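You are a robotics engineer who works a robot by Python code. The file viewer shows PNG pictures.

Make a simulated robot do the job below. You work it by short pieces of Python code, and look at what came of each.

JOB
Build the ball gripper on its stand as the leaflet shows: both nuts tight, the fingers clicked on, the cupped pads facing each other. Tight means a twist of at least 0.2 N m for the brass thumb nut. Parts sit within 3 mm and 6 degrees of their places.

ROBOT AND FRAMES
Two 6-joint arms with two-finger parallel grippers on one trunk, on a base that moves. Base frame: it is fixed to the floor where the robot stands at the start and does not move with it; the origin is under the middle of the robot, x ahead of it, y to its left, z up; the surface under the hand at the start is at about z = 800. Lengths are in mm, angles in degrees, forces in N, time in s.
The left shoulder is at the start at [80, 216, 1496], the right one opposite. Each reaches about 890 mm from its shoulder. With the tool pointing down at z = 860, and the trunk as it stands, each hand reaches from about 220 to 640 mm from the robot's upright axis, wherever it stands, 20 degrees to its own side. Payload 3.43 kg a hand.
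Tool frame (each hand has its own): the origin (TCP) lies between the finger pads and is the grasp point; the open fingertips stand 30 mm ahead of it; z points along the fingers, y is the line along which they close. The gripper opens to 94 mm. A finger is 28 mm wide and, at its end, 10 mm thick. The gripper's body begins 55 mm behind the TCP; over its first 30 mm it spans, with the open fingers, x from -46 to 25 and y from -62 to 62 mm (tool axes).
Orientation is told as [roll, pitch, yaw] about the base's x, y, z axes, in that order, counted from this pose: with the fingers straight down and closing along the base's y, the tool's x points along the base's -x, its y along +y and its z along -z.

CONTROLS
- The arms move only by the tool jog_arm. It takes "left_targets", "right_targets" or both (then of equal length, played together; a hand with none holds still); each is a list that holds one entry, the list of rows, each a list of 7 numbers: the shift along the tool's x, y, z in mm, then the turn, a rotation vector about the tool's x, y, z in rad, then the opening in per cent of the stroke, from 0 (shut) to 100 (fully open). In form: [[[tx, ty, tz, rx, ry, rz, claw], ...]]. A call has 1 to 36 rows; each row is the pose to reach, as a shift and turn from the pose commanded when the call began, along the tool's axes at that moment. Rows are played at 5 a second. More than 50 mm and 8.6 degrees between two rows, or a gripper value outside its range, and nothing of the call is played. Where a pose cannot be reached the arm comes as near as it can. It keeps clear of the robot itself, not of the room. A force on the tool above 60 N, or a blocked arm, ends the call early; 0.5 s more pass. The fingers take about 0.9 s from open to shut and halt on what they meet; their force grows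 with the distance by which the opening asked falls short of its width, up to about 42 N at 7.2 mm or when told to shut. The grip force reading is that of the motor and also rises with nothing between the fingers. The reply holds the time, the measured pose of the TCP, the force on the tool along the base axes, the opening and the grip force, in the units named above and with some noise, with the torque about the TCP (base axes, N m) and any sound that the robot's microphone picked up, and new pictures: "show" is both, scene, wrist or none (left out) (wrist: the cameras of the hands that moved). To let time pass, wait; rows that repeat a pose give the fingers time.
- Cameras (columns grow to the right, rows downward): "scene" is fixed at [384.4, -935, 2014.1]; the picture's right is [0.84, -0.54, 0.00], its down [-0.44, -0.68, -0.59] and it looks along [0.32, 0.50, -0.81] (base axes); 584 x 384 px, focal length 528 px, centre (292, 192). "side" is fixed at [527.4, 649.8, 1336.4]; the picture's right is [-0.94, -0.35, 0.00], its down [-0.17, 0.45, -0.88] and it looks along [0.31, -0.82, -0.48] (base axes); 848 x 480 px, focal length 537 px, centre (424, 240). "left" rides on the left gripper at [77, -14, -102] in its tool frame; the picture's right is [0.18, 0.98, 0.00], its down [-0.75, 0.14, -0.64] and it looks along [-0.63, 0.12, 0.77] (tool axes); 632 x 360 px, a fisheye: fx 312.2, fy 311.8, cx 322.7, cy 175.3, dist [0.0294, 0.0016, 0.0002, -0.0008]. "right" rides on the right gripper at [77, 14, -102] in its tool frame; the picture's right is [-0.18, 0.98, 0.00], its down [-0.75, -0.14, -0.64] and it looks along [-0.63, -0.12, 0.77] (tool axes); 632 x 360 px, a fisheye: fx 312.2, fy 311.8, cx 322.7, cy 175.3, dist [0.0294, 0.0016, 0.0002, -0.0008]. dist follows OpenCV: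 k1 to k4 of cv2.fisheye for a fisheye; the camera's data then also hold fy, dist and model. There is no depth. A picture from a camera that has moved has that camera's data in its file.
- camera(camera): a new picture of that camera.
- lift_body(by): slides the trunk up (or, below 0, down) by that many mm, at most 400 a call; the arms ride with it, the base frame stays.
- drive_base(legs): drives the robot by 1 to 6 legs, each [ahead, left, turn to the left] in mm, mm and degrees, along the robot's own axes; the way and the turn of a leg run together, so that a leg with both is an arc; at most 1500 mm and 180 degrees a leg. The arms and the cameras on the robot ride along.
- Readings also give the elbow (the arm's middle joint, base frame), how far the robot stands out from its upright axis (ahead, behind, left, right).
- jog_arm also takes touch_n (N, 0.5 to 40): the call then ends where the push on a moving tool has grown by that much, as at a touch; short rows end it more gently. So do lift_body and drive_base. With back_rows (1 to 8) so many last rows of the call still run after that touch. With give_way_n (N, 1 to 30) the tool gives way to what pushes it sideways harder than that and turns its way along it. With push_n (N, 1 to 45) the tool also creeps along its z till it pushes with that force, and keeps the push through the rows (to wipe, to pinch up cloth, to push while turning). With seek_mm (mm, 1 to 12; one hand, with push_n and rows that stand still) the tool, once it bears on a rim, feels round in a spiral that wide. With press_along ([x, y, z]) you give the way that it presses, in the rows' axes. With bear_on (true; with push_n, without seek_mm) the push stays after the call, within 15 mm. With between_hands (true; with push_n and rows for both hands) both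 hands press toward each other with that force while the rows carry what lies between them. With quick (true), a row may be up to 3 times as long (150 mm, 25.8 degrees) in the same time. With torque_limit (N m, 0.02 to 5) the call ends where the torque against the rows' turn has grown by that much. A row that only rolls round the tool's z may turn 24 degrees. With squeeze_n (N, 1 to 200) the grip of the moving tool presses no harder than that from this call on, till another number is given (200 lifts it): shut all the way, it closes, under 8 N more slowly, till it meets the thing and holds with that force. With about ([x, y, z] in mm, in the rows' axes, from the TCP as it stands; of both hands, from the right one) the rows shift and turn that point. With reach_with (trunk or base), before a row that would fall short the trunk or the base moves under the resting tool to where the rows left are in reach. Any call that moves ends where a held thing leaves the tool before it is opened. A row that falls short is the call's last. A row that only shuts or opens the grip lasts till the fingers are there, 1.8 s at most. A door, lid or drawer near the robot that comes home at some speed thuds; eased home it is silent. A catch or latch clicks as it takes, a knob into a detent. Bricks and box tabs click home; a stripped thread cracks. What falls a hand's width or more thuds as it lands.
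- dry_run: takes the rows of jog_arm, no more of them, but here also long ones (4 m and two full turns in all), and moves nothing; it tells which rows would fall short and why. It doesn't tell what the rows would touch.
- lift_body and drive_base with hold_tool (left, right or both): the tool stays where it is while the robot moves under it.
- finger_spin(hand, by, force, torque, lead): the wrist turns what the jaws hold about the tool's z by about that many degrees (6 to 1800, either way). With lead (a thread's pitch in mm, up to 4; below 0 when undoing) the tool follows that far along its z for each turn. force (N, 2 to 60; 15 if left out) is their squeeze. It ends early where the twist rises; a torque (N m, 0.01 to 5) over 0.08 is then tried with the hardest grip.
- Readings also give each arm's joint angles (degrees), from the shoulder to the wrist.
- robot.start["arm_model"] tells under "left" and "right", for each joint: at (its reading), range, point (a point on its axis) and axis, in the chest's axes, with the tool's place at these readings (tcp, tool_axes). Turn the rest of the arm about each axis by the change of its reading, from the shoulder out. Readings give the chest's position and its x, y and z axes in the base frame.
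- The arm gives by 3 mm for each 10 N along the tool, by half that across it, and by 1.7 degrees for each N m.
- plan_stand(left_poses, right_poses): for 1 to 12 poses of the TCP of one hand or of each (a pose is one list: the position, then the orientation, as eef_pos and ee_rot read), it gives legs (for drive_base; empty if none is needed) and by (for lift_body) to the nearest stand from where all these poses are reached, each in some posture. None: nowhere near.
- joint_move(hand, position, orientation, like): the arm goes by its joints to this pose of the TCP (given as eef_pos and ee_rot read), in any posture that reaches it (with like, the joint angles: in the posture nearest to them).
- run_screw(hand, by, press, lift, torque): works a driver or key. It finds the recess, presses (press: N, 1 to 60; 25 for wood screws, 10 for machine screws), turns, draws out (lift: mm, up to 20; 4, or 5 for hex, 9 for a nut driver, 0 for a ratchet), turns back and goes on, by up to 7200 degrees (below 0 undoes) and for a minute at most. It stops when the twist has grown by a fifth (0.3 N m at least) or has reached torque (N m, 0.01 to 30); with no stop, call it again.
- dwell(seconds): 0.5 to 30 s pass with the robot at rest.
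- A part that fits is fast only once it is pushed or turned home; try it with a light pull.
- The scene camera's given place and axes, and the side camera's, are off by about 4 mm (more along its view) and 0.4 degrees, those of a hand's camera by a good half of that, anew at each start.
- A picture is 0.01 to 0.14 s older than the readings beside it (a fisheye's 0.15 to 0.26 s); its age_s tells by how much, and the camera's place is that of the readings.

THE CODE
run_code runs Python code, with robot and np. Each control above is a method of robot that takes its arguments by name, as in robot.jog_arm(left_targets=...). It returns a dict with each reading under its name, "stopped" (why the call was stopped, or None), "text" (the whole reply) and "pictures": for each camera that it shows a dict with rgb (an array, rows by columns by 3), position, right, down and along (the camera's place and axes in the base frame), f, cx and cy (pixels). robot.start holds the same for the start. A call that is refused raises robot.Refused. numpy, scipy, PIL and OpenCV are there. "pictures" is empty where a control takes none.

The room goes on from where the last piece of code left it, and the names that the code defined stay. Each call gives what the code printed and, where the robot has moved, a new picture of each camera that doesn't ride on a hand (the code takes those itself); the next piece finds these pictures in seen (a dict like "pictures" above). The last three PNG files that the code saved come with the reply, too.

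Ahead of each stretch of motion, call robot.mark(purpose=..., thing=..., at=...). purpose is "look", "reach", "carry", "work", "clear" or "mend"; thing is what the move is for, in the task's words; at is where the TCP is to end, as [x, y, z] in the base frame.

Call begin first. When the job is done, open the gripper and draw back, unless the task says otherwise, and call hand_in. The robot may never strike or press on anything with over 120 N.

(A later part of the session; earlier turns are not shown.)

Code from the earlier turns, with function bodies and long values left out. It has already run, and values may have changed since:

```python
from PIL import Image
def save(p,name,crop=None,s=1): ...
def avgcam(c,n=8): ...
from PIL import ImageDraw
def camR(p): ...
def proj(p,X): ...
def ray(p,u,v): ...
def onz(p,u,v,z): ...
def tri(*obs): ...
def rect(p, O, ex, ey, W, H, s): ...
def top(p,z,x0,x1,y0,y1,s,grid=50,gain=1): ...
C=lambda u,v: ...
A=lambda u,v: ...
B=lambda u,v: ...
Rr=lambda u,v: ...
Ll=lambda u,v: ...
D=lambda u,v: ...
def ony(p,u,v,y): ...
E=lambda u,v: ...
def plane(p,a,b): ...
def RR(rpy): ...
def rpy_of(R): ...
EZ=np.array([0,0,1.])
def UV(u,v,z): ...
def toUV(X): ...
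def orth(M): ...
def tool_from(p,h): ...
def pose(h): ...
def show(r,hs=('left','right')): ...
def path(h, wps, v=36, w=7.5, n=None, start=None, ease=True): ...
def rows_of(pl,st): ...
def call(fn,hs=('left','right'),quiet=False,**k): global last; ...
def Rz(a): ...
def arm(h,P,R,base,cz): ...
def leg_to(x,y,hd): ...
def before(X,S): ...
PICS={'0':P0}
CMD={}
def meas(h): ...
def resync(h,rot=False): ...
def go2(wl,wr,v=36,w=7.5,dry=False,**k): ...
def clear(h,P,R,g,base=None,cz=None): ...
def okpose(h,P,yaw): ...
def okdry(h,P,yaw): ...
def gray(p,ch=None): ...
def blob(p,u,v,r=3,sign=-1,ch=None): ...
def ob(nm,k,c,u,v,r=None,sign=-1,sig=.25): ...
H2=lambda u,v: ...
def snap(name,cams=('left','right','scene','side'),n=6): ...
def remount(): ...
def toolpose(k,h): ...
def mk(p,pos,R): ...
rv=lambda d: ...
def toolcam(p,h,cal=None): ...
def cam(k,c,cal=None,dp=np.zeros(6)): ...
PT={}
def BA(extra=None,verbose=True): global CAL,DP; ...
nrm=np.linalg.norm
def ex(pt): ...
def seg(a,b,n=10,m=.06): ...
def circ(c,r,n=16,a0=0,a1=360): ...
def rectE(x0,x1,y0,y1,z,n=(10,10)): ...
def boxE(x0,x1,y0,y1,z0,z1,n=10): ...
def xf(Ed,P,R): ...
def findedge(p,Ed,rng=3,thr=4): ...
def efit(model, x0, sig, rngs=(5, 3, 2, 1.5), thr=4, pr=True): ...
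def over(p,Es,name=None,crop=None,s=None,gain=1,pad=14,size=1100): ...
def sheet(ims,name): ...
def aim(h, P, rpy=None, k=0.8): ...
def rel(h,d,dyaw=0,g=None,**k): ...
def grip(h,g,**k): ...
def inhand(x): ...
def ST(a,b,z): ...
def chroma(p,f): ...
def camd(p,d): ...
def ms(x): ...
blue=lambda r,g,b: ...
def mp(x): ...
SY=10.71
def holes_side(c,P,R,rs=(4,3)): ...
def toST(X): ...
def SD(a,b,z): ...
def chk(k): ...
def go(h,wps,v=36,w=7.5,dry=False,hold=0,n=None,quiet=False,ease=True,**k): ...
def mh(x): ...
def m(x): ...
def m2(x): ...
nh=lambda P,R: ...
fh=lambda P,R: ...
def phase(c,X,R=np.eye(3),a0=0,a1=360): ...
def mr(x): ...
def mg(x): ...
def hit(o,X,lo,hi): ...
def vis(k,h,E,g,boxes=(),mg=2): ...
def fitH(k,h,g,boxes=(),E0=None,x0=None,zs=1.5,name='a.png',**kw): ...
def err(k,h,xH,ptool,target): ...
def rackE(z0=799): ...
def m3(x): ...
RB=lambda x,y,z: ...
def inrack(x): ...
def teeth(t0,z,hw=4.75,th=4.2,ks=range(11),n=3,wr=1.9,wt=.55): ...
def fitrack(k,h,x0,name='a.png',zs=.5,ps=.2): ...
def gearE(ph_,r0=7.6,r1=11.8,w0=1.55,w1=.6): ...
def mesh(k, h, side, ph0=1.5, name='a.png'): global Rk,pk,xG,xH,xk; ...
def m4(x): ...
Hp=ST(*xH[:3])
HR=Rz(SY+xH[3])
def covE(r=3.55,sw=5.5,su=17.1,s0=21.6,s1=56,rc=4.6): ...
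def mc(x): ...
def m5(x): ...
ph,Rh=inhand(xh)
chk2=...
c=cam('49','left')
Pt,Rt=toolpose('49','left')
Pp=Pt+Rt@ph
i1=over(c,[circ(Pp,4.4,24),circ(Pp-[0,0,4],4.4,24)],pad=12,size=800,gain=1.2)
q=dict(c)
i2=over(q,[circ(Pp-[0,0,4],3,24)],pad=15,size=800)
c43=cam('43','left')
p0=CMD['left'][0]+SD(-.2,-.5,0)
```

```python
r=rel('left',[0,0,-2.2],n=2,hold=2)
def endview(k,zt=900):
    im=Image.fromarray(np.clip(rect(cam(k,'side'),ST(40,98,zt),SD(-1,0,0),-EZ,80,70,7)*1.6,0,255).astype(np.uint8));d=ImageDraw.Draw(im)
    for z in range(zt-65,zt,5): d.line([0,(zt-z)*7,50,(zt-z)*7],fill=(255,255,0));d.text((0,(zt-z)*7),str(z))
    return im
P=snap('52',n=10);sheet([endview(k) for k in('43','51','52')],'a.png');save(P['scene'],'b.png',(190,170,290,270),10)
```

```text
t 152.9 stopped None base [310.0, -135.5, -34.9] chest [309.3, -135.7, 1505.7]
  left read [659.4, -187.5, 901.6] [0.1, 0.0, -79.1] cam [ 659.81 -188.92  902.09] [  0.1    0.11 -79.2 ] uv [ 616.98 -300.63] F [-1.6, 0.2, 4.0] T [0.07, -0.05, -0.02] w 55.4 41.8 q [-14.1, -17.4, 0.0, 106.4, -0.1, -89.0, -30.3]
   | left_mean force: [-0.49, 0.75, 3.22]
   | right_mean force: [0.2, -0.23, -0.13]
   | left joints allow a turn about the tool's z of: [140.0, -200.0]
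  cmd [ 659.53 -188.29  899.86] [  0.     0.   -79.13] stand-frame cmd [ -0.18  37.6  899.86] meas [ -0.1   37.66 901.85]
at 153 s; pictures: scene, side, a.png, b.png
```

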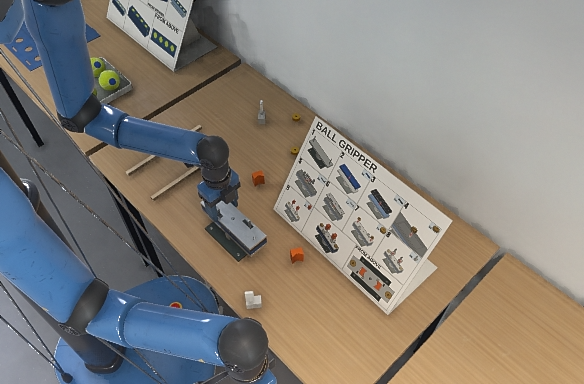

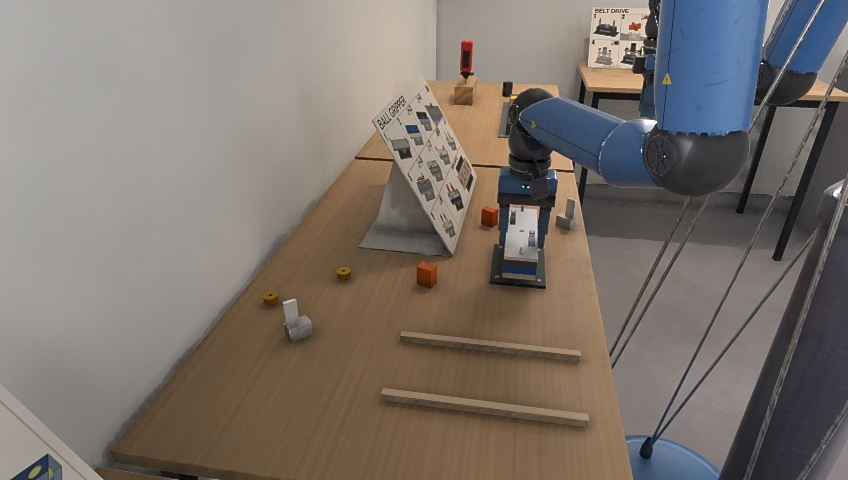

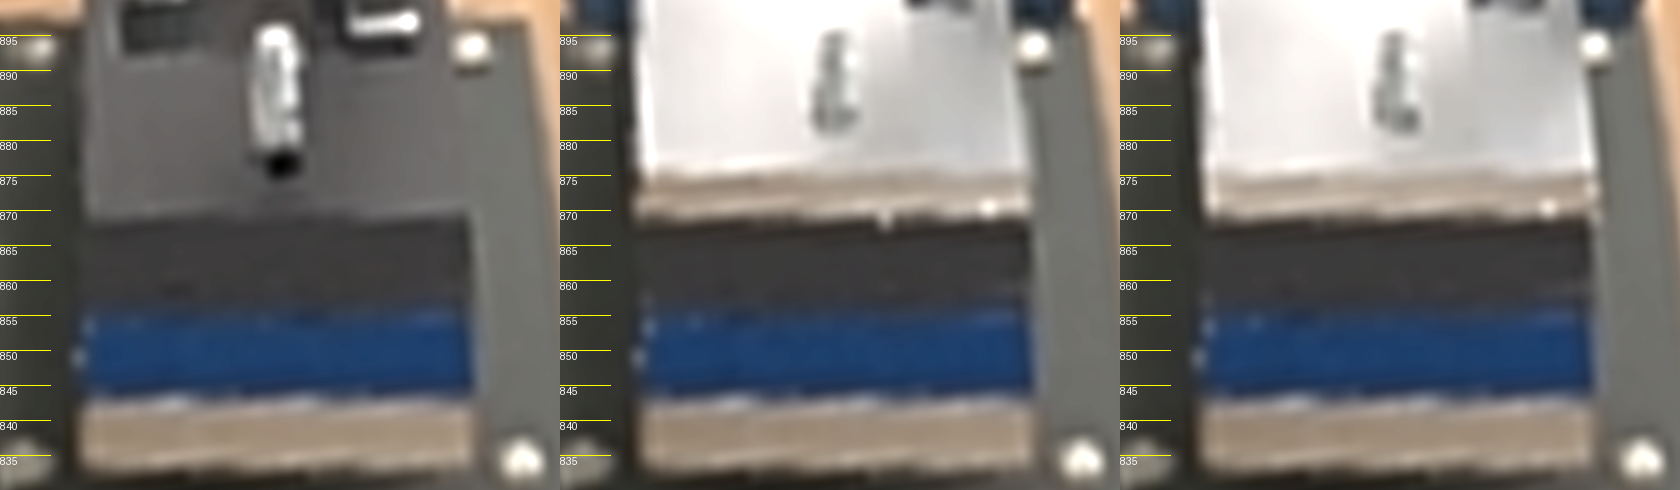

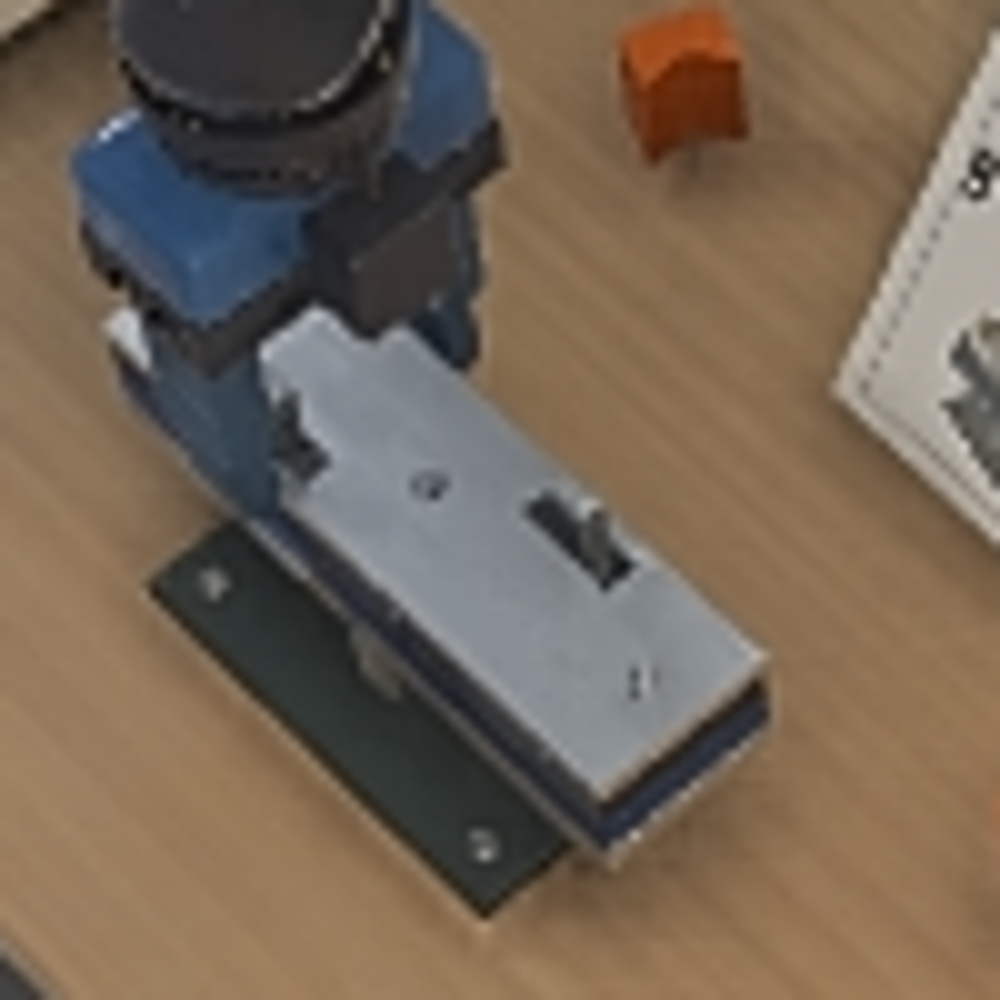

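```python
robot.mark(purpose='clear',thing='cover plate',at=ST(30,45,975).round().tolist())
r=rel('left',[0,0,1.5],g=70,n=1,hold=2,quiet=True)
p0=CMD['left'][0]
r=go('left',[(p0+[0,0,35],None,None),(ST(25,45,980),None,None)],v=30,hold=1,quiet=True)
P=snap('53');c=cam('53','left')
CE=np.vstack([rectE(-28,28,-98,98,0,(14,50))])
xC=fitH('53','left',70,(),CE,x0=[0,0,875,0],name=None);Hp=ST(*xC[:3]);HR=Rz(SY+xC[3])
sheet([over(c,[xf(CE,Hp,HR),np.vstack([xf(rectE(-3.6,3.6,-4.6,4.6,19.5,(5,5)),Hp+HR@[-17.3*s,40*s,0],HR) for s in(1,-1)]),np.vstack([circ(Hp+HR@[0,y,11],2.2) for y in(85,-85)])],crop=(220,0,400,220),s=5),endview('53')],'a.png')
N2=np.r_[PT['n2'][:2],833]
robot.mark(purpose='reach',thing='first brass thumb nut',at=N2.round().tolist())
wp=[(UV(790,-225,960),[0,0,-25],50),(N2+[0,0,55],[0,0,10],44),(N2+[0,0,22],None,None)]
pl=go('left',wp,dry=True);print([min(list(clear('left',*x).values())[:4]) for x in pl])
r=go('left',wp,v=32,hold=2)
P=snap('54',('left',));c=cam('54','left')
X=onz(c,*blob(c,*proj(c,PT['n2']),9),813.3);print(X);over(c,[circ(X,13,36),circ(X,3.2),circ(X-[0,0,15],13,18,90,270)],'b.png',size=900,pad=25)
```

```text
fit [  1.19   0.   878.61   0.01] +- [0.04 2.   0.27 0.04] med res px 0.09 n [61]
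15 every row is in reach
[123, 115, 111, 112, 112, 108, 99, 90, 81, 62, 58, 65, 65, 73, 72]
t 159.0 stopped None base [310.0, -135.6, -34.9] chest [309.4, -135.9, 1505.7]
  left read [956.5, -75.0, 854.3] [0.3, -0.1, 10.1] cam [957.4  -73.79 856.07] [ 0.27 -0.13 10.19] uv [ 930.04 -238.92] F [0.8, -1.4, -0.5] T [-0.02, -0.01, 0.0] w 43.4 0.1 q [26.1, 21.5, 0.0, 52.7, -0.3, -74.2, 18.9]
   | left_mean force: [0.3, 0.19, -0.13]
   | right_mean force: [0.21, -0.32, 0.08]
   | left joints allow a turn about the tool's z of: [190.0, -150.0]
  cmd [957.38 -73.87 855.  ] [ 0.  0. 10.] stand-frame cmd [313.74  94.68 855.  ] meas [313.22  94.24 855.19]
[958.72 -72.89 813.3 ]
b.png crop (273, 52, 373, 158) s 8
at 159 s; pictures: scene, side, a.png, b.png
```

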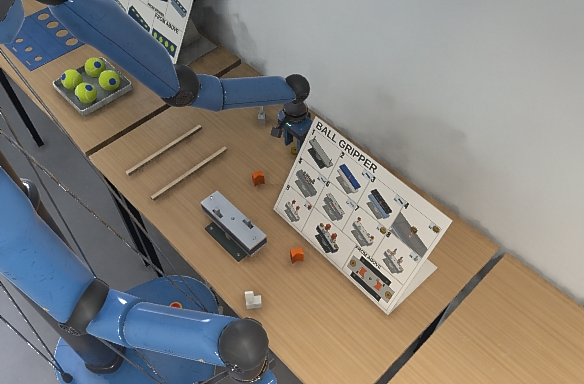

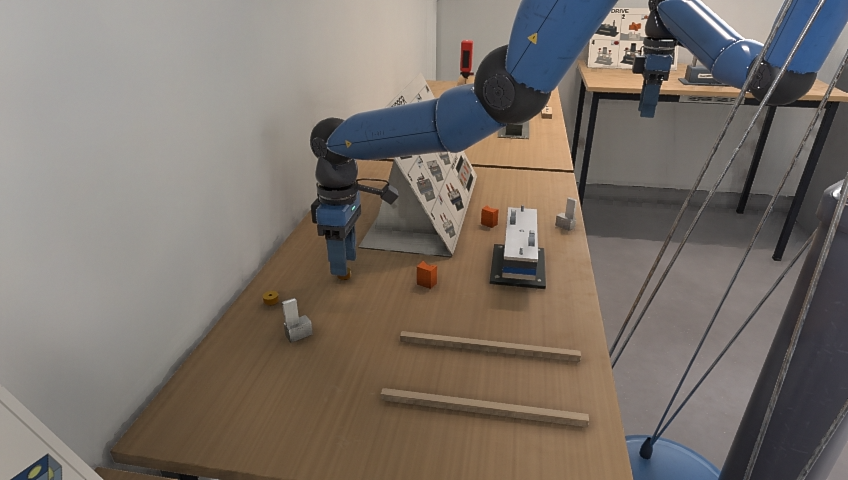

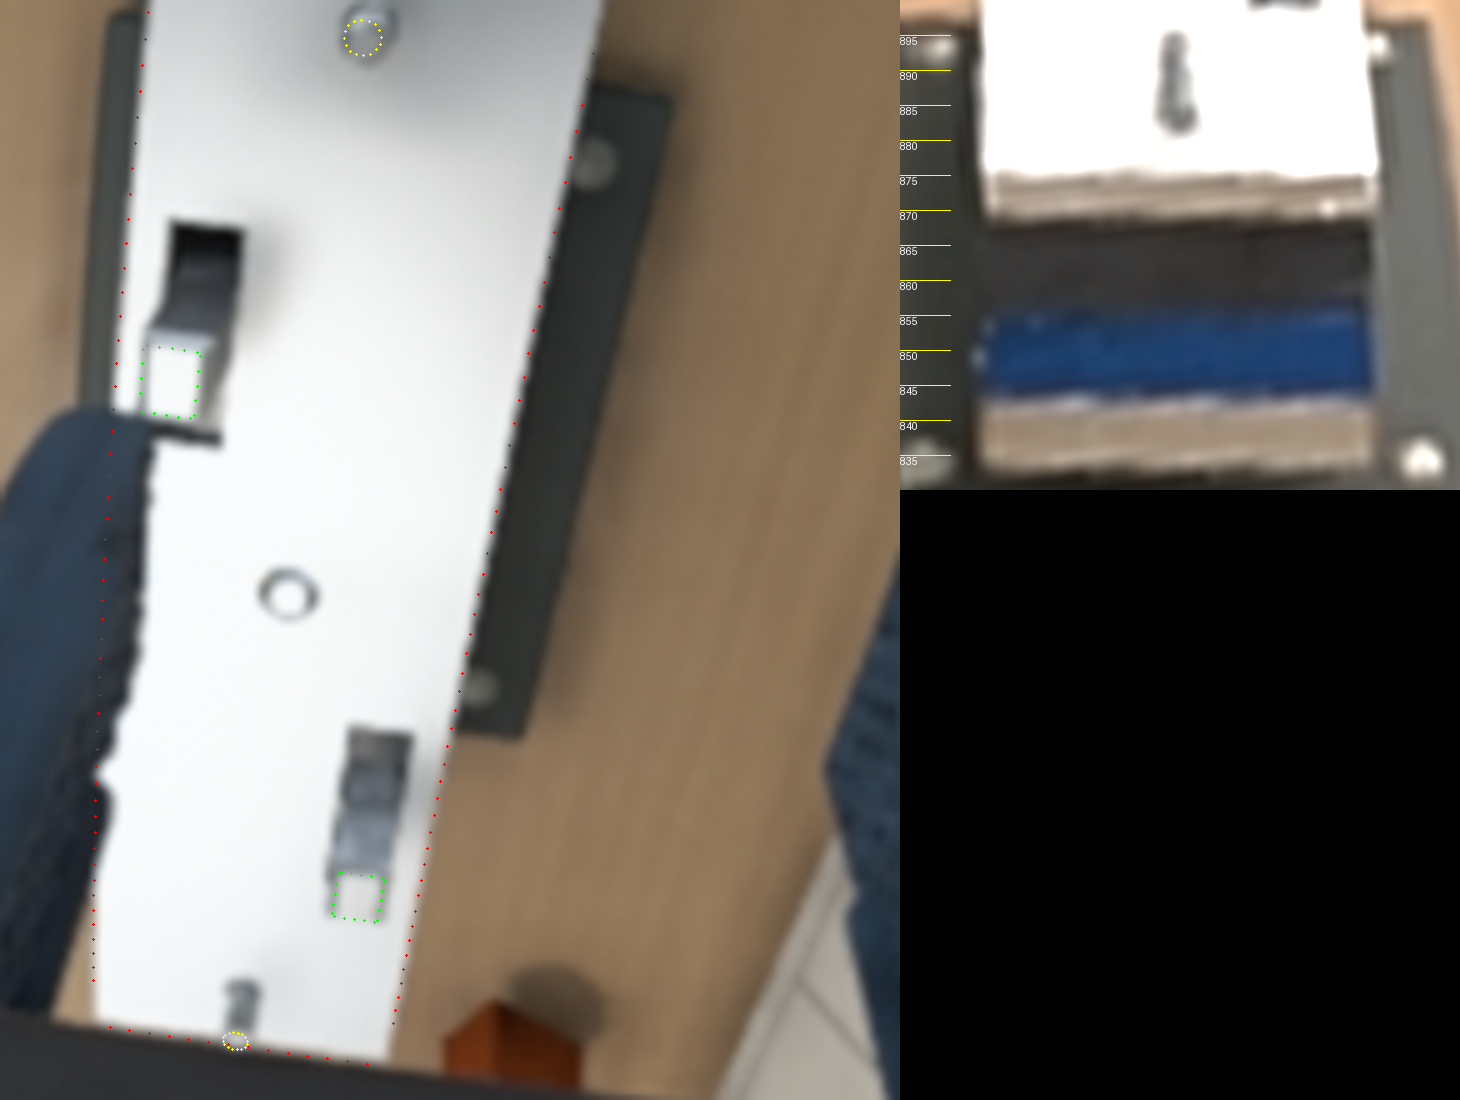

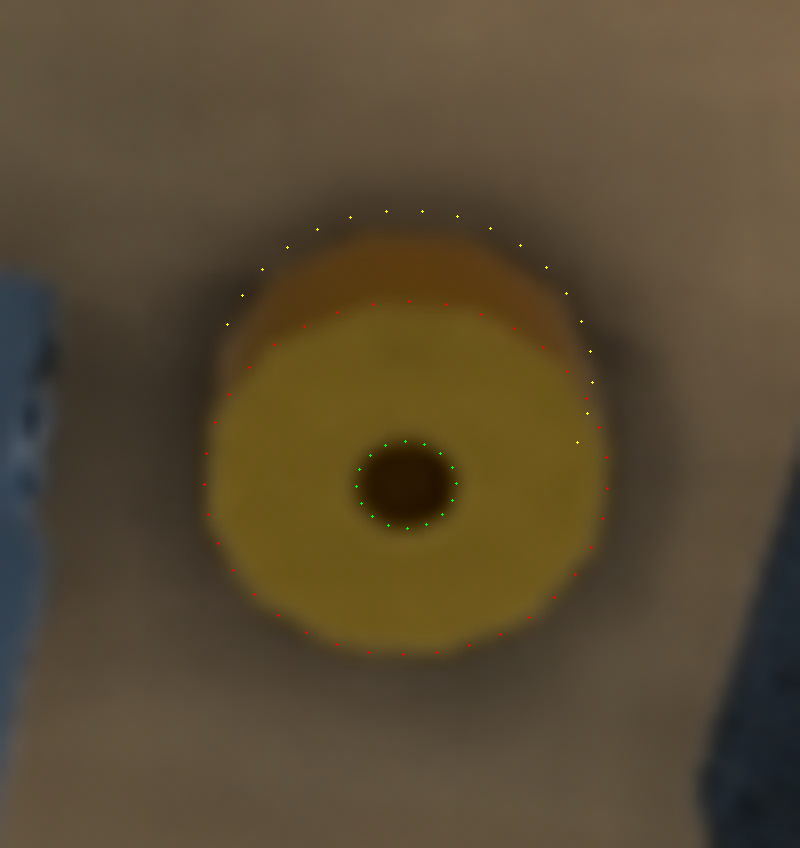

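```python
d=X-toolpose('54','left')[0];d[2]=0;p0=CMD['left'][0]+d*.9
r=go('left',[(p0-[0,0,8],None,None),(p0-[0,0,22.5],None,None)],v=9,quiet=True)
r=grip('left',0);ZPICK=meas('left')[0][2]
def fitnut(k,name='a.png'):
    P=snap(k,('left',));tc=toolcam(P['left'],'left')
    f=lambda x:[(tc,np.vstack([circ(x[:3],x[3],20),circ(x[:3],x[4],10,-40,40),circ(x[:3],x[4],10,140,200)]))]
    x=efit(f,[0,0,ZPICK-813.3,3.2,12.9],[3,1,.3,1,1],thr=2);over(tc,[f(x)[0][1],circ(x[:3]+[0,0,12],13,10,-40,40)],name,gain=2,size=700);return x
xn=fitnut('55')
```

```text
t 161.1 stopped None base [310.0, -135.6, -34.9] chest [309.6, -135.8, 1505.7]
  left read [956.2, -72.1, 831.9] [0.3, -0.1, 10.1] cam [957.49 -70.86 833.04] [ 0.31 -0.03 10.03] uv [ 930.64 -236.05] F [-0.7, 1.4, 2.3] T [0.0, 0.01, -0.01] w 24.5 42.4 q [26.4, 24.2, 0.0, 43.9, -0.3, -68.1, 18.6]
   | left_mean force: [-0.05, 0.02, 0.56]
   | right_mean force: [-0.27, 0.12, 0.16]
   | left joints allow a turn about the tool's z of: [190.0, -150.0]
  cmd [958.97 -72.52 832.5 ] [ 0.  0. 10.] stand-frame cmd [315.55  95.71 832.5 ] meas [313.66  97.12 832.47]
fit [-0.58  0.15 19.17  3.12 12.71] +- [0.19 0.06 0.3  0.04 0.06] med res px 0.13 n [40]
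a.png crop (293, 81, 358, 169) s 7
at 161 s; pictures: scene, side, a.png
```

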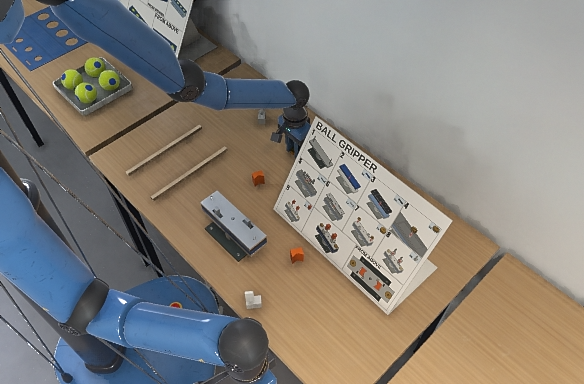

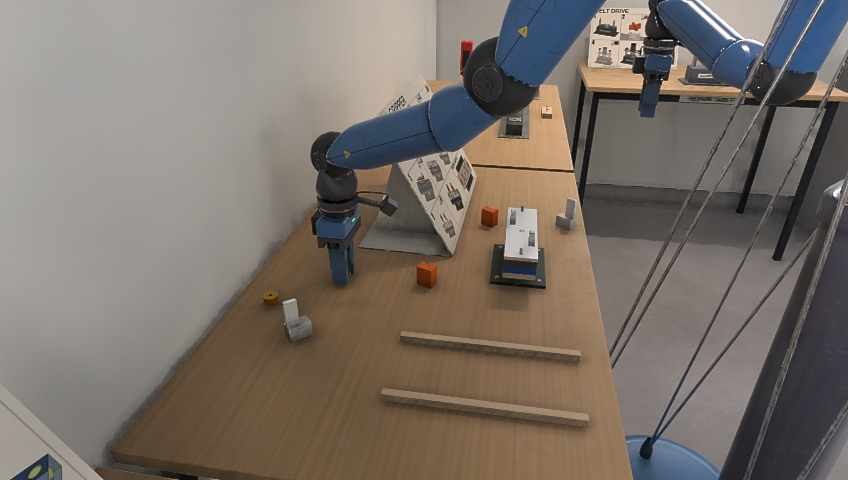

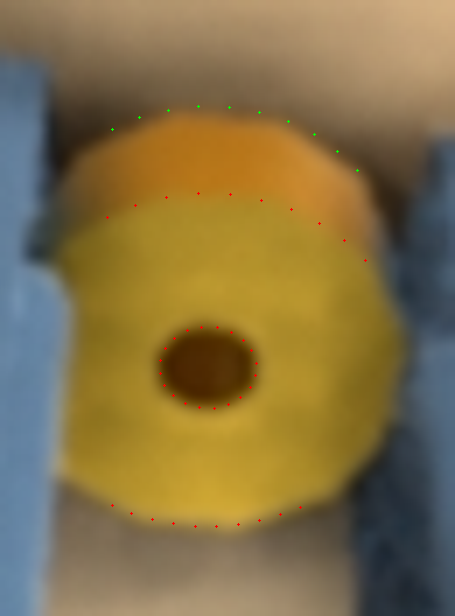

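```python
robot.mark(purpose='carry',thing='first brass thumb nut',at=ST(0,-85,920).round().tolist())
p0=CMD['left'][0];T=ST(0,-85.5,925)
wp=[(p0+UV(0,0,45),None,None),(UV(850,-228,930),None,None),(UV(735,-255,950),None,None),(T+SD(20,25,26),[0,0,SY],None),(T+[0,0,14],None,None),(T,None,None)]
pl=go('left',wp,dry=True);print([min(list(clear('left',*x).values())[:4]) for x in pl])
r=go('left',wp,v=32,hold=2)
def covfull(b=0):
    E=[seg([28+b,-97,0],[28+b,97,0],60),seg([-27,98+b,0],[27,98+b,0],20),seg([-27,-98-b,0],[27,-98-b,0],20),seg([-28-b,-97,0],[-28-b,97,0],60)]
    for s in(1,-1): E.append(xf(rectE(-22.8+b,-11.9-b,22.1+b,56-b,0,(6,14)),np.zeros(3),Rz(0 if s>0 else 180)))
    return np.vstack(E)
STBOX=[([-23.5,33,870],[-11,47,896]),([11,-47,870],[23.5,-33,896])]
def fitC(k,h,g,boxes,name='a.png',x0=(.5,-.5,875,0,.15),extra=None,zs=.7,rngs=(4,3,2,1.5)):
    c=cam(k,h);E0=xf(covfull(),ST(*x0[:3]),Rz(SY));ok=vis(k,h,E0,g,boxes);Xs=covfull()[:,:3]+[0,0,875]
    for lo,hi in STBOX: ok&=~hit(toST(c['position']),Xs,lo,hi)
    f=lambda x:[(c,xf(covfull(x[4])[ok],ST(*x[:3]),Rz(SY+x[3])))]
    x=efit(f,x0,[2,2,zs,.5,.2],thr=3,rngs=rngs)
    if name: over(c,[f(x)[0][1]]+(extra(x) if extra else []),name,size=1300,pad=25)
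    return x
nb=[([-15,-14,18],[15,14,35])]
P=snap('56',('left','side'));xC=fitC('56','left',24.5,nb)
pn=np.r_[xn[:2],34.5];print(err('56','left',xC,pn,np.array([0,-85,11])))
```

```text
15 every row is in reach
[74, 73, 62, 64, 64, 60, 71, 89, 89, 92, 105, 122, 137, 146, 143]
t 165.0 stopped None base [310.0, -135.6, -34.9] chest [309.9, -135.5, 1505.7]
  left read [682.8, -309.2, 925.6] [-0.1, 0.2, 10.7] cam [ 683.9  -307.47  925.8 ] [-0.08  0.07 10.5 ] uv [ 620.12 -421.56] F [0.4, -0.7, -0.3] T [-0.03, 0.0, 0.03] w 24.5 41.7 q [-24.1, -0.3, 0.0, 94.7, 0.2, -94.3, 69.6]
   | left_mean force: [-0.17, -0.06, -0.91]
   | right_mean force: [0.05, 0.42, 0.14]
   | left joints allow a turn about the tool's z of: [240.0, -100.0]
  cmd [ 682.59 -309.21  925.  ] [ 0.    0.   10.71] stand-frame cmd [  0.  -85.5 925. ] meas [  0.91 -84.78 925.7 ]
fit [  2.48   1.09 874.98   0.24   0.16] +- [0.06 0.08 0.11 0.03 0.03] med res px 0.09 n [153]
a.png crop (276, 30, 608, 209) s 3
[ 1.43  0.78 -5.22]
at 165 s; pictures: scene, side, a.png
```

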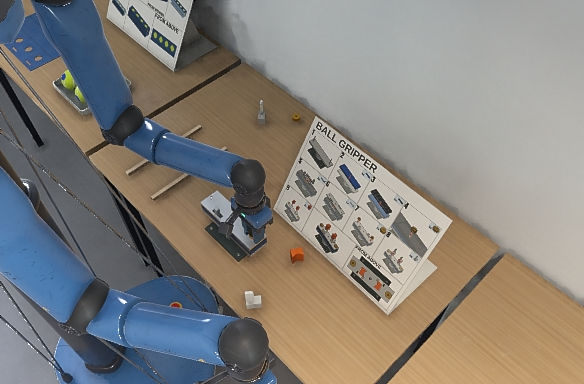

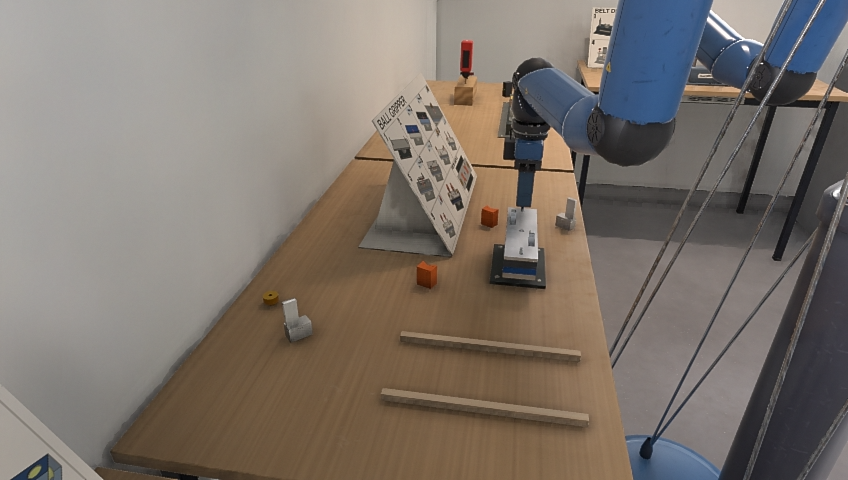

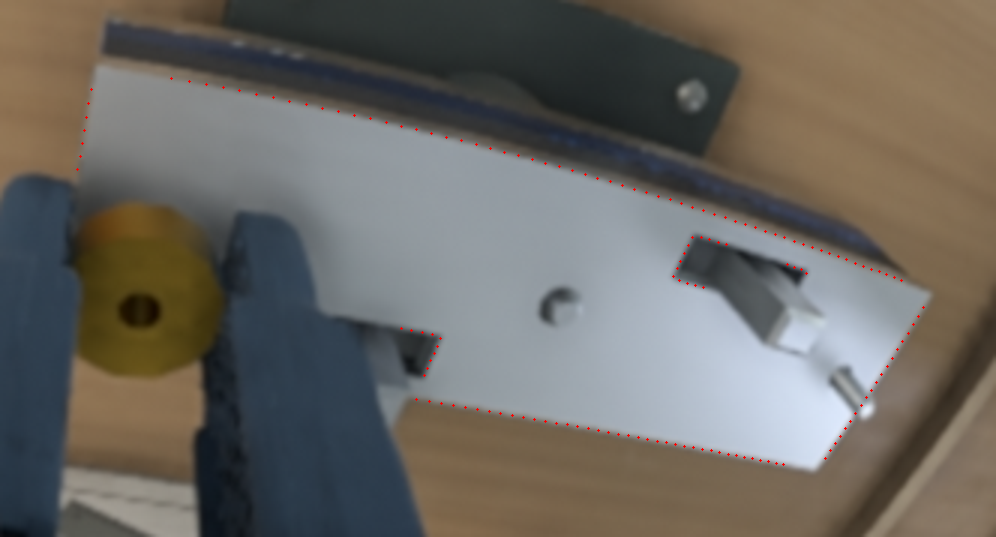

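```python
xn2=fitnut('56','b.png')
r=rel('left',SD(.8,.3,-3),n=2,hold=2,quiet=True)
P=snap('57',('left',));xC=fitC('57','left',24.5,nb,None,x0=(2,.5,875,0,.15));e=err('57','left',xC,pn,np.array([-.4,-85.4,11]));print(e)
if nrm(e[:2])<1.2:
    r=rel('left',SD(.4*e[0],.4*e[1],-9),v=1.2,touch_n=3)
    P=snap('58',('left','side'));xC=fitC('58','left',24.5,nb,x0=(2,.5,875,0,.15));e=err('58','left',xC,pn,np.array([-.4,-85.4,11]));print(e)
```

```text
fit [-0.61  0.13 19.17  3.09 12.63] +- [0.19 0.06 0.3  0.04 0.06] med res px 0.16 n [40]
b.png crop (293, 81, 358, 169) s 7
fit [  1.52   0.97 875.75   0.26   0.18] +- [0.06 0.08 0.11 0.03 0.03] med res px 0.09 n [152]
[ 0.07  1.   -2.5 ]
t 168.3 stopped stopped in row 9 (left hand): the force on the tool changed by as much as was asked; the commanded pose now lies on the row's line, as far along as the tool got base [310.0, -135.6, -34.9] chest [309.7, -136.0, 1505.7]
  left read [682.3, -309.4, 915.0] [-0.1, 0.1, 10.7] cam [ 683.54 -307.07  914.88] [-0.09  0.16 10.54] uv [ 619.83 -421.1 ] F [-0.1, -0.8, 1.4] T [0.06, -0.04, 0.02] w 24.4 42.2 q [-23.9, -0.2, 0.0, 92.6, 0.1, -92.3, 69.4]
   | left joints allow a turn about the tool's z of: [240.0, -100.0]
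   | stopped in row 9 (left hand): the force on the tool changed by as much as was asked; the commanded pose now lies on the row's line, as far along as the tool got
  cmd [ 683.28 -308.45  914.93] [ 0.    0.   10.71] stand-frame cmd [  0.82 -84.89 914.93] meas [  0.5  -84.6  914.94]
fit [  0.56   0.29 875.64   0.19   0.12] +- [0.06 0.08 0.11 0.03 0.03] med res px 0.08 n [149]
a.png crop (275, 34, 617, 217) s 3
[-0.57 -0.6   6.2 ]
at 168 s; pictures: scene, side, b.png, a.png
```

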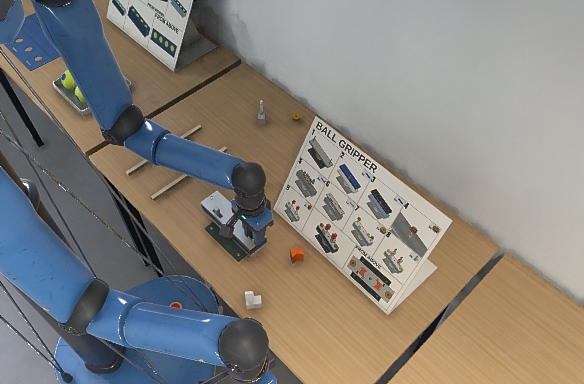

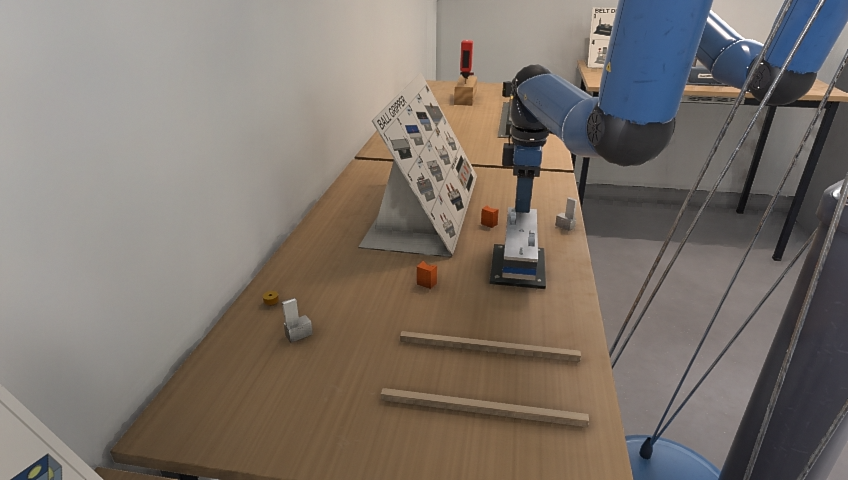

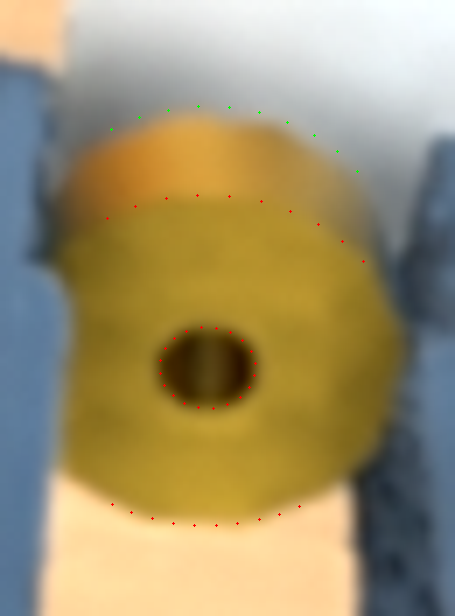

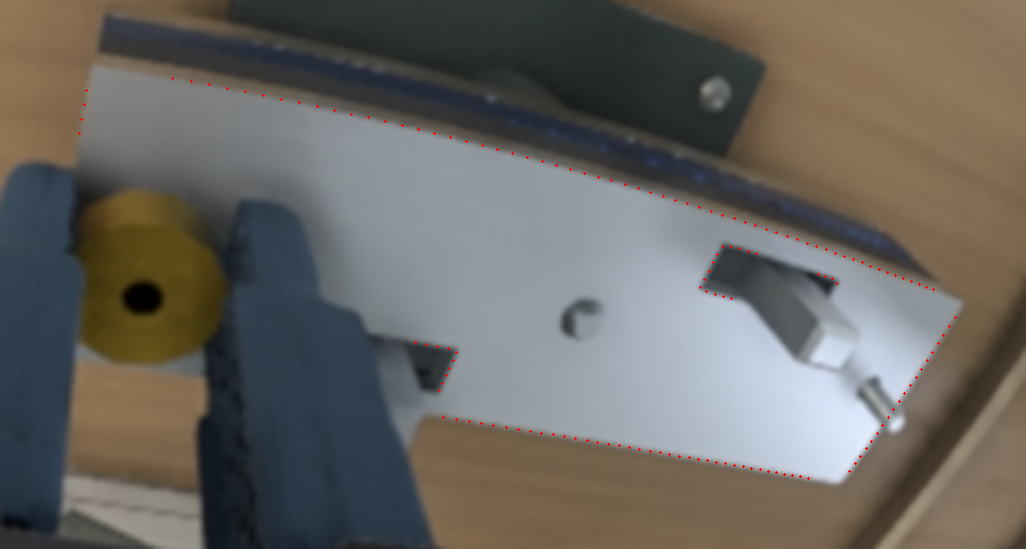

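```python
import inspect
robot.mark(purpose='work',thing='brass thumb nut',at=[float(x) for x in ST(0,-85,910.5)])
r=call('finger_spin',('left',),hand='left',by=1800,lead=1.0,torque=0.35)
print(r['text'])
```

```text
t 225.6 stopped None base [310.0, -135.6, -34.9] chest [309.8, -136.0, 1505.7]
  left read [681.3, -308.0, 908.9] [-0.6, 0.7, 150.1] cam [ 681.72 -306.75  909.03] [ -0.65   0.62 149.96] uv [ 618.1  -420.47] F [-1.1, -0.7, -0.1] T [0.02, -0.02, 0.02] w 38.9 0.1 q [-24.6, -0.3, 0.0, 91.6, -0.8, -91.1, -150.5]
   | left_mean force: [0.12, 0.29, 0.45]
   | right_mean force: [0.06, -0.25, 0.05]
   | fingers rolled: 1480.0
   | strokes: 9
clock: 225.6
left_eef_pos: [681.3, -308.0, 908.9]
left_ee_rot: [-0.6, 0.7, 150.1]
left_wrist_force: [-1.1, -0.7, -0.1]
left_mean force: [0.12, 0.29, 0.45]
left_ft_torque: [0.02, -0.02, 0.02]
left_width: 38.9
left_gripper_force: 0.1
left_joint angles: [-24.6, -0.3, 0.0, 91.6, -0.8, -91.1, -150.5]
left_elbow: [516.5, -33.3, 1145.4]
right_eef_pos: [481.5, -655.8, 1030.3]
right_ee_rot: [-0.1, 0.0, 6.1]
right_wrist_force: [0.6, -0.3, 0.6]
right_mean force: [0.06, -0.25, 0.05]
right_ft_torque: [0.0, -0.01, 0.02]
right_width: 40.4
right_gripper_force: 0.1
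right_joint angles: [17.6, 4.8, 0.0, 107.7, 0.0, -112.3, -58.6]
right_elbow: [291.8, -409.8, 1149.3]
trunk travel left (down, up): [-837.0, 3.0]
robot x, y, heading: [310.0, -135.6, -34.9]
stands out: [505.0, 397.0, 361.0, 390.0]
chest position: [309.8, -136.0, 1505.7]
chest axes: [[0.8203, -0.572, -0.0002], [0.572, 0.8203, 0.0001], [0.0001, -0.0002, 1.0]]
fingers rolled: 1480.0
strokes: 9
at 226 s; pictures: scene, side
```

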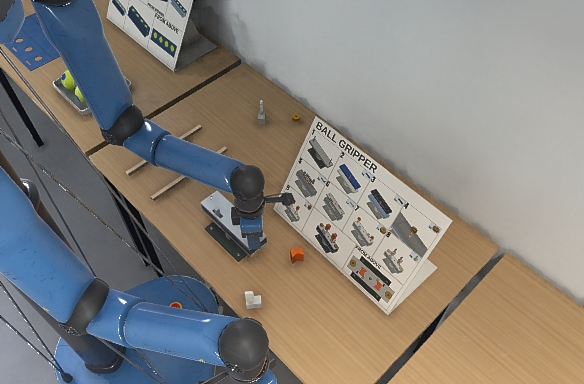

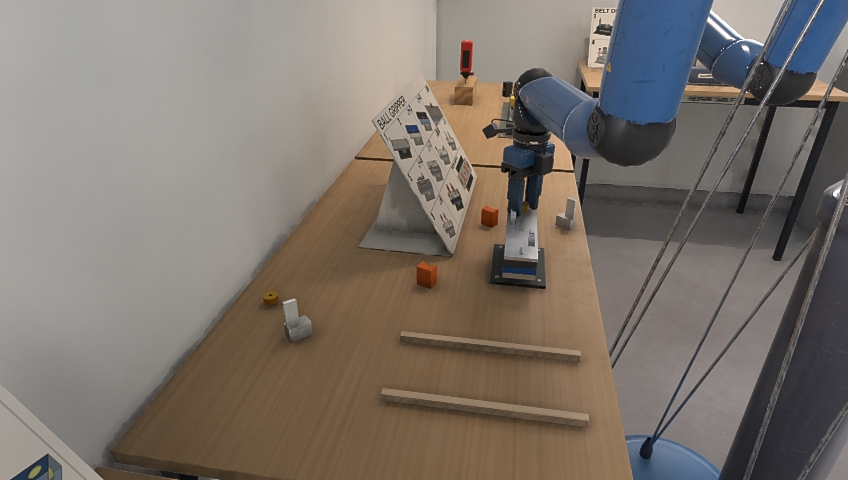

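```python
print({k:v for k,v in r.items() if k not in('text','pictures')})
snap('59')
from PIL import Image
im=Image.fromarray(np.uint8(PICS['59']['left']['rgb'])).resize((1264,720),Image.LANCZOS);im.save('a.png')
im=Image.fromarray(np.uint8(PICS['59']['side']['rgb'])).crop((480,170,570,290)).resize((720,960),Image.LANCZOS);im.save('b.png')
```

```text
{'stopped': None, 'clock': 225.6, 'left_eef_pos': [681.3, -308.0, 908.9], 'left_ee_rot': [-0.6, 0.7, 150.1], 'left_wrist_force': [-1.1, -0.7, -0.1], 'left_mean force': [0.12, 0.29, 0.45], 'left_ft_torque': [0.02, -0.02, 0.02], 'left_width': 38.9, 'left_gripper_force': 0.1, 'left_joint angles': [-24.6, -0.3, 0.0, 91.6, -0.8, -91.1, -150.5], 'left_elbow': [516.5, -33.3, 1145.4], 'right_eef_pos': [481.5, -655.8, 1030.3], 'right_ee_rot': [-0.1, 0.0, 6.1], 'right_wrist_force': [0.6, -0.3, 0.6], 'right_mean force': [0.06, -0.25, 0.05], 'right_ft_torque': [0.0, -0.01, 0.02], 'right_width': 40.4, 'right_gripper_force': 0.1, 'right_joint angles': [17.6, 4.8, 0.0, 107.7, 0.0, -112.3, -58.6], 'right_elbow': [291.8, -409.8, 1149.3], 'trunk travel left (down, up)': [-837.0, 3.0], 'robot x, y, heading': [310.0, -135.6, -34.9], 'stands out': [505.0, 397.0, 361.0, 390.0], 'chest position': [309.8, -136.0, 1505.7], 'chest axes': [[0.8203, -0.572, -0.0002], [0.572, 0.8203, 0.0001], [0.0001, -0.0002, 1.0]], 'fingers rolled': 1480.0, 'strokes': 9}
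at 226 s; pictures: a.png, b.png
```

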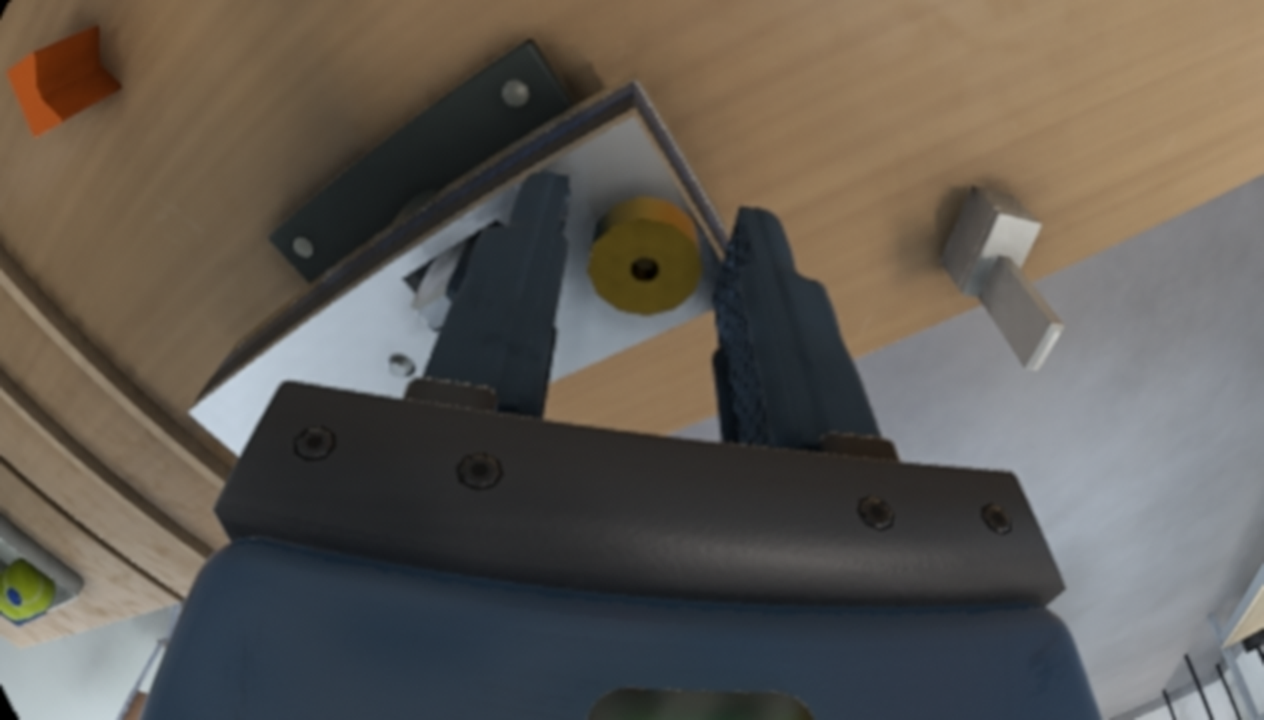

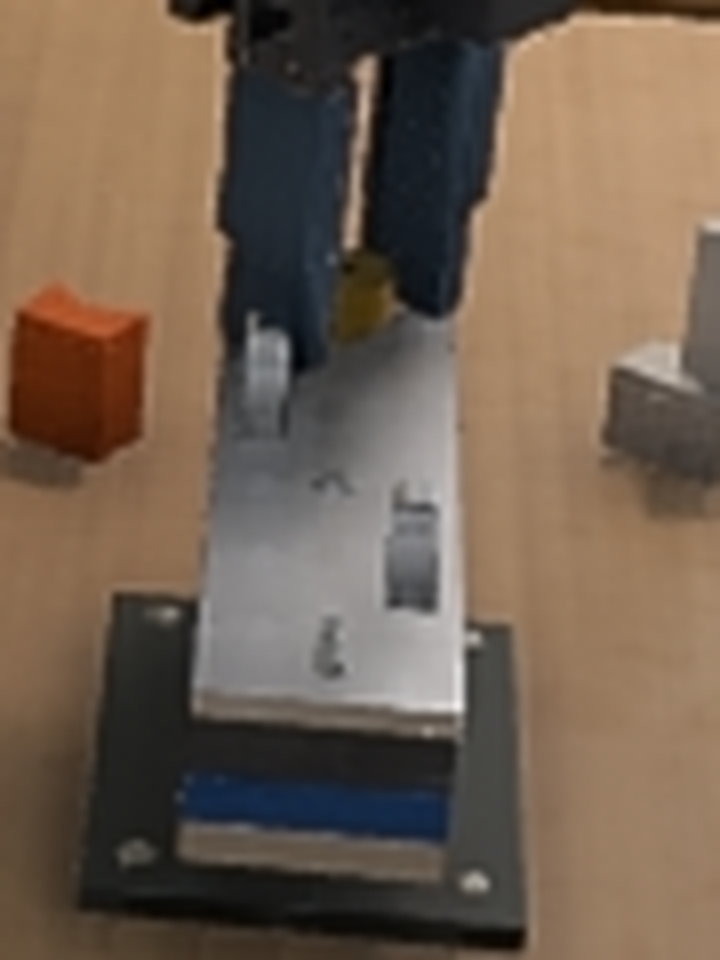

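```python
xC=fitC('59','left',38.9,nb,'a.png',x0=(2,.5,875,0,.15))
c=cam('59','left')
def nutfit(k,b,xC,name='b.png',z0=890):
    c=cam(k,'left')
    cen=np.r_[xC[:2],0]+Rz(xC[3])@[0,b,0]
    f=lambda x:[(c,np.vstack([circ(ST(cen[0]+x[0],cen[1]+x[1],x[2]),x[3],20),circ(ST(cen[0]+x[0],cen[1]+x[1],x[2]),x[4],36)]))]
    x=efit(f,[0,0,z0,3.2,12.8],[.3,.3,5,1,.5],thr=2)
    over(c,[f(x)[0][1],circ(ST(cen[0]+x[0],cen[1]+x[1],xC[2]),x[4],36)],name,gain=2,size=900)
    return x
xn1=nutfit('59',-85,xC)
print(toST(toolpose('59','left')[0]))
```

```text
fit [  5.24  -4.53 889.11   0.83  -2.32] +- [0.11 0.11 0.28 0.06 0.05] med res px 0.31 n [66]
a.png crop (105, 31, 379, 215) s 4
fit [  0.14   0.8  890.92   3.72  12.02] +- [0.34 0.21 0.74 0.08 0.09] med res px 0.57 n [39]
b.png crop (282, 75, 366, 153) s 10
[ -0.72 -83.5  908.97]
at 226 s; pictures: a.png, b.png
```

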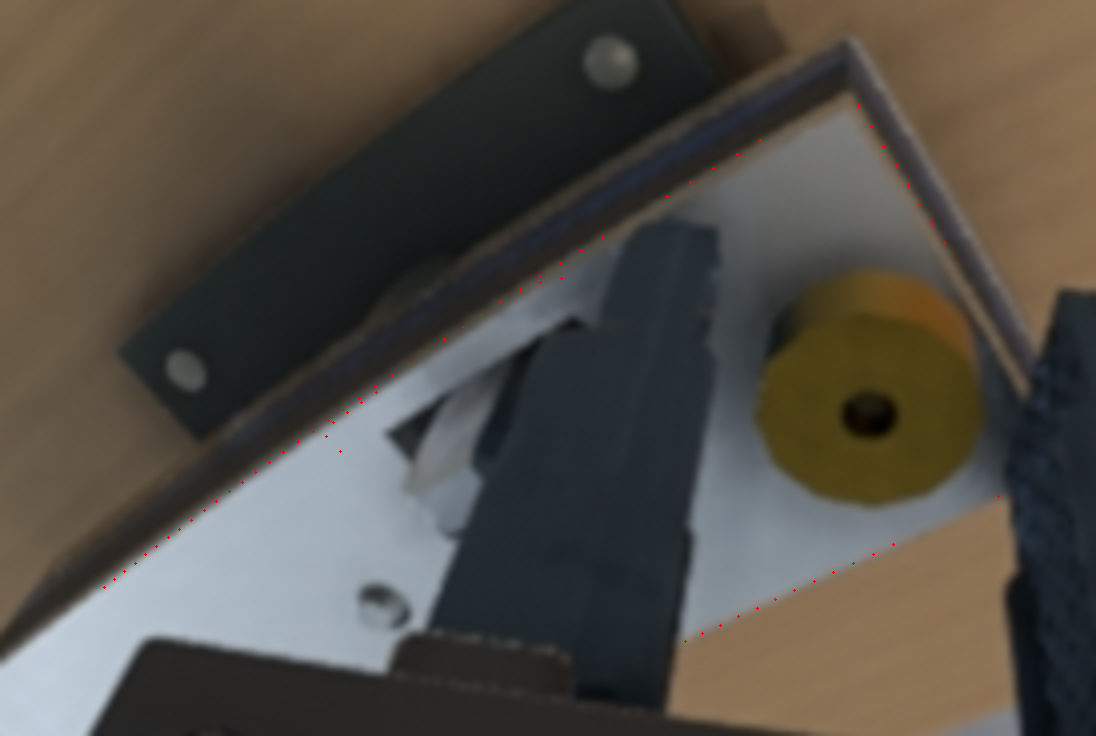

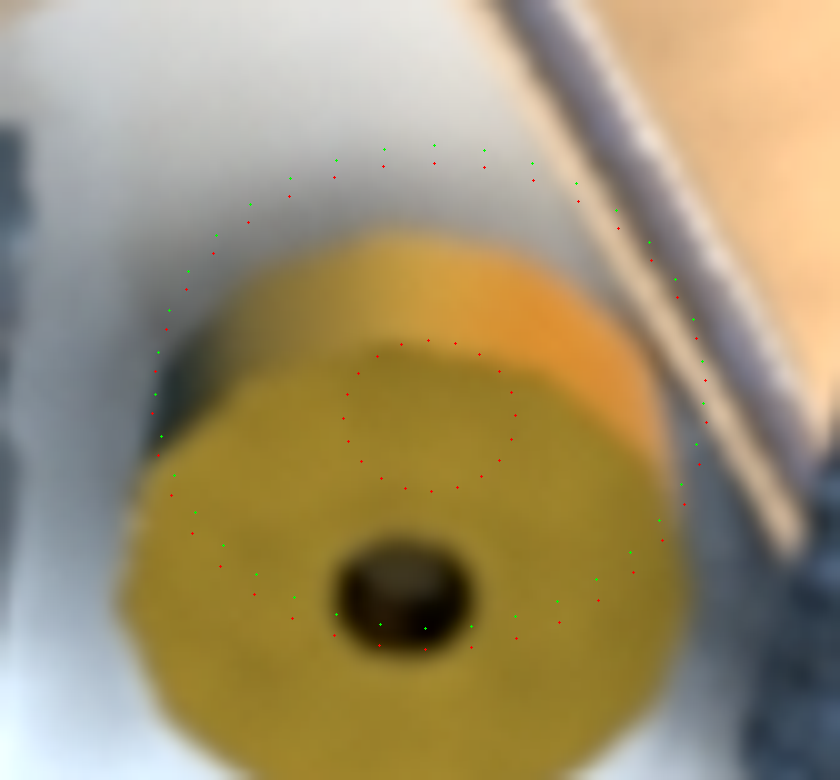

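```python
xC=fitC('59','left',38.9,nb,'a.png',x0=(-1,1.5,875,0,.15),zs=.1)
xn1=nutfit('59',-85,xC)
```

```text
fit [ -1.05   0.57 875.36   0.45   0.28] +- [0.12 0.12 0.32 0.12 0.06] med res px 0.22 n [64]
a.png crop (117, 37, 383, 213) s 4
fit [  0.16   0.9  892.06   3.04  12.56] +- [0.35 0.22 0.67 0.04 0.08] med res px 0.12 n [56]
b.png crop (279, 79, 364, 171) s 9
at 226 s; pictures: a.png, b.png
```

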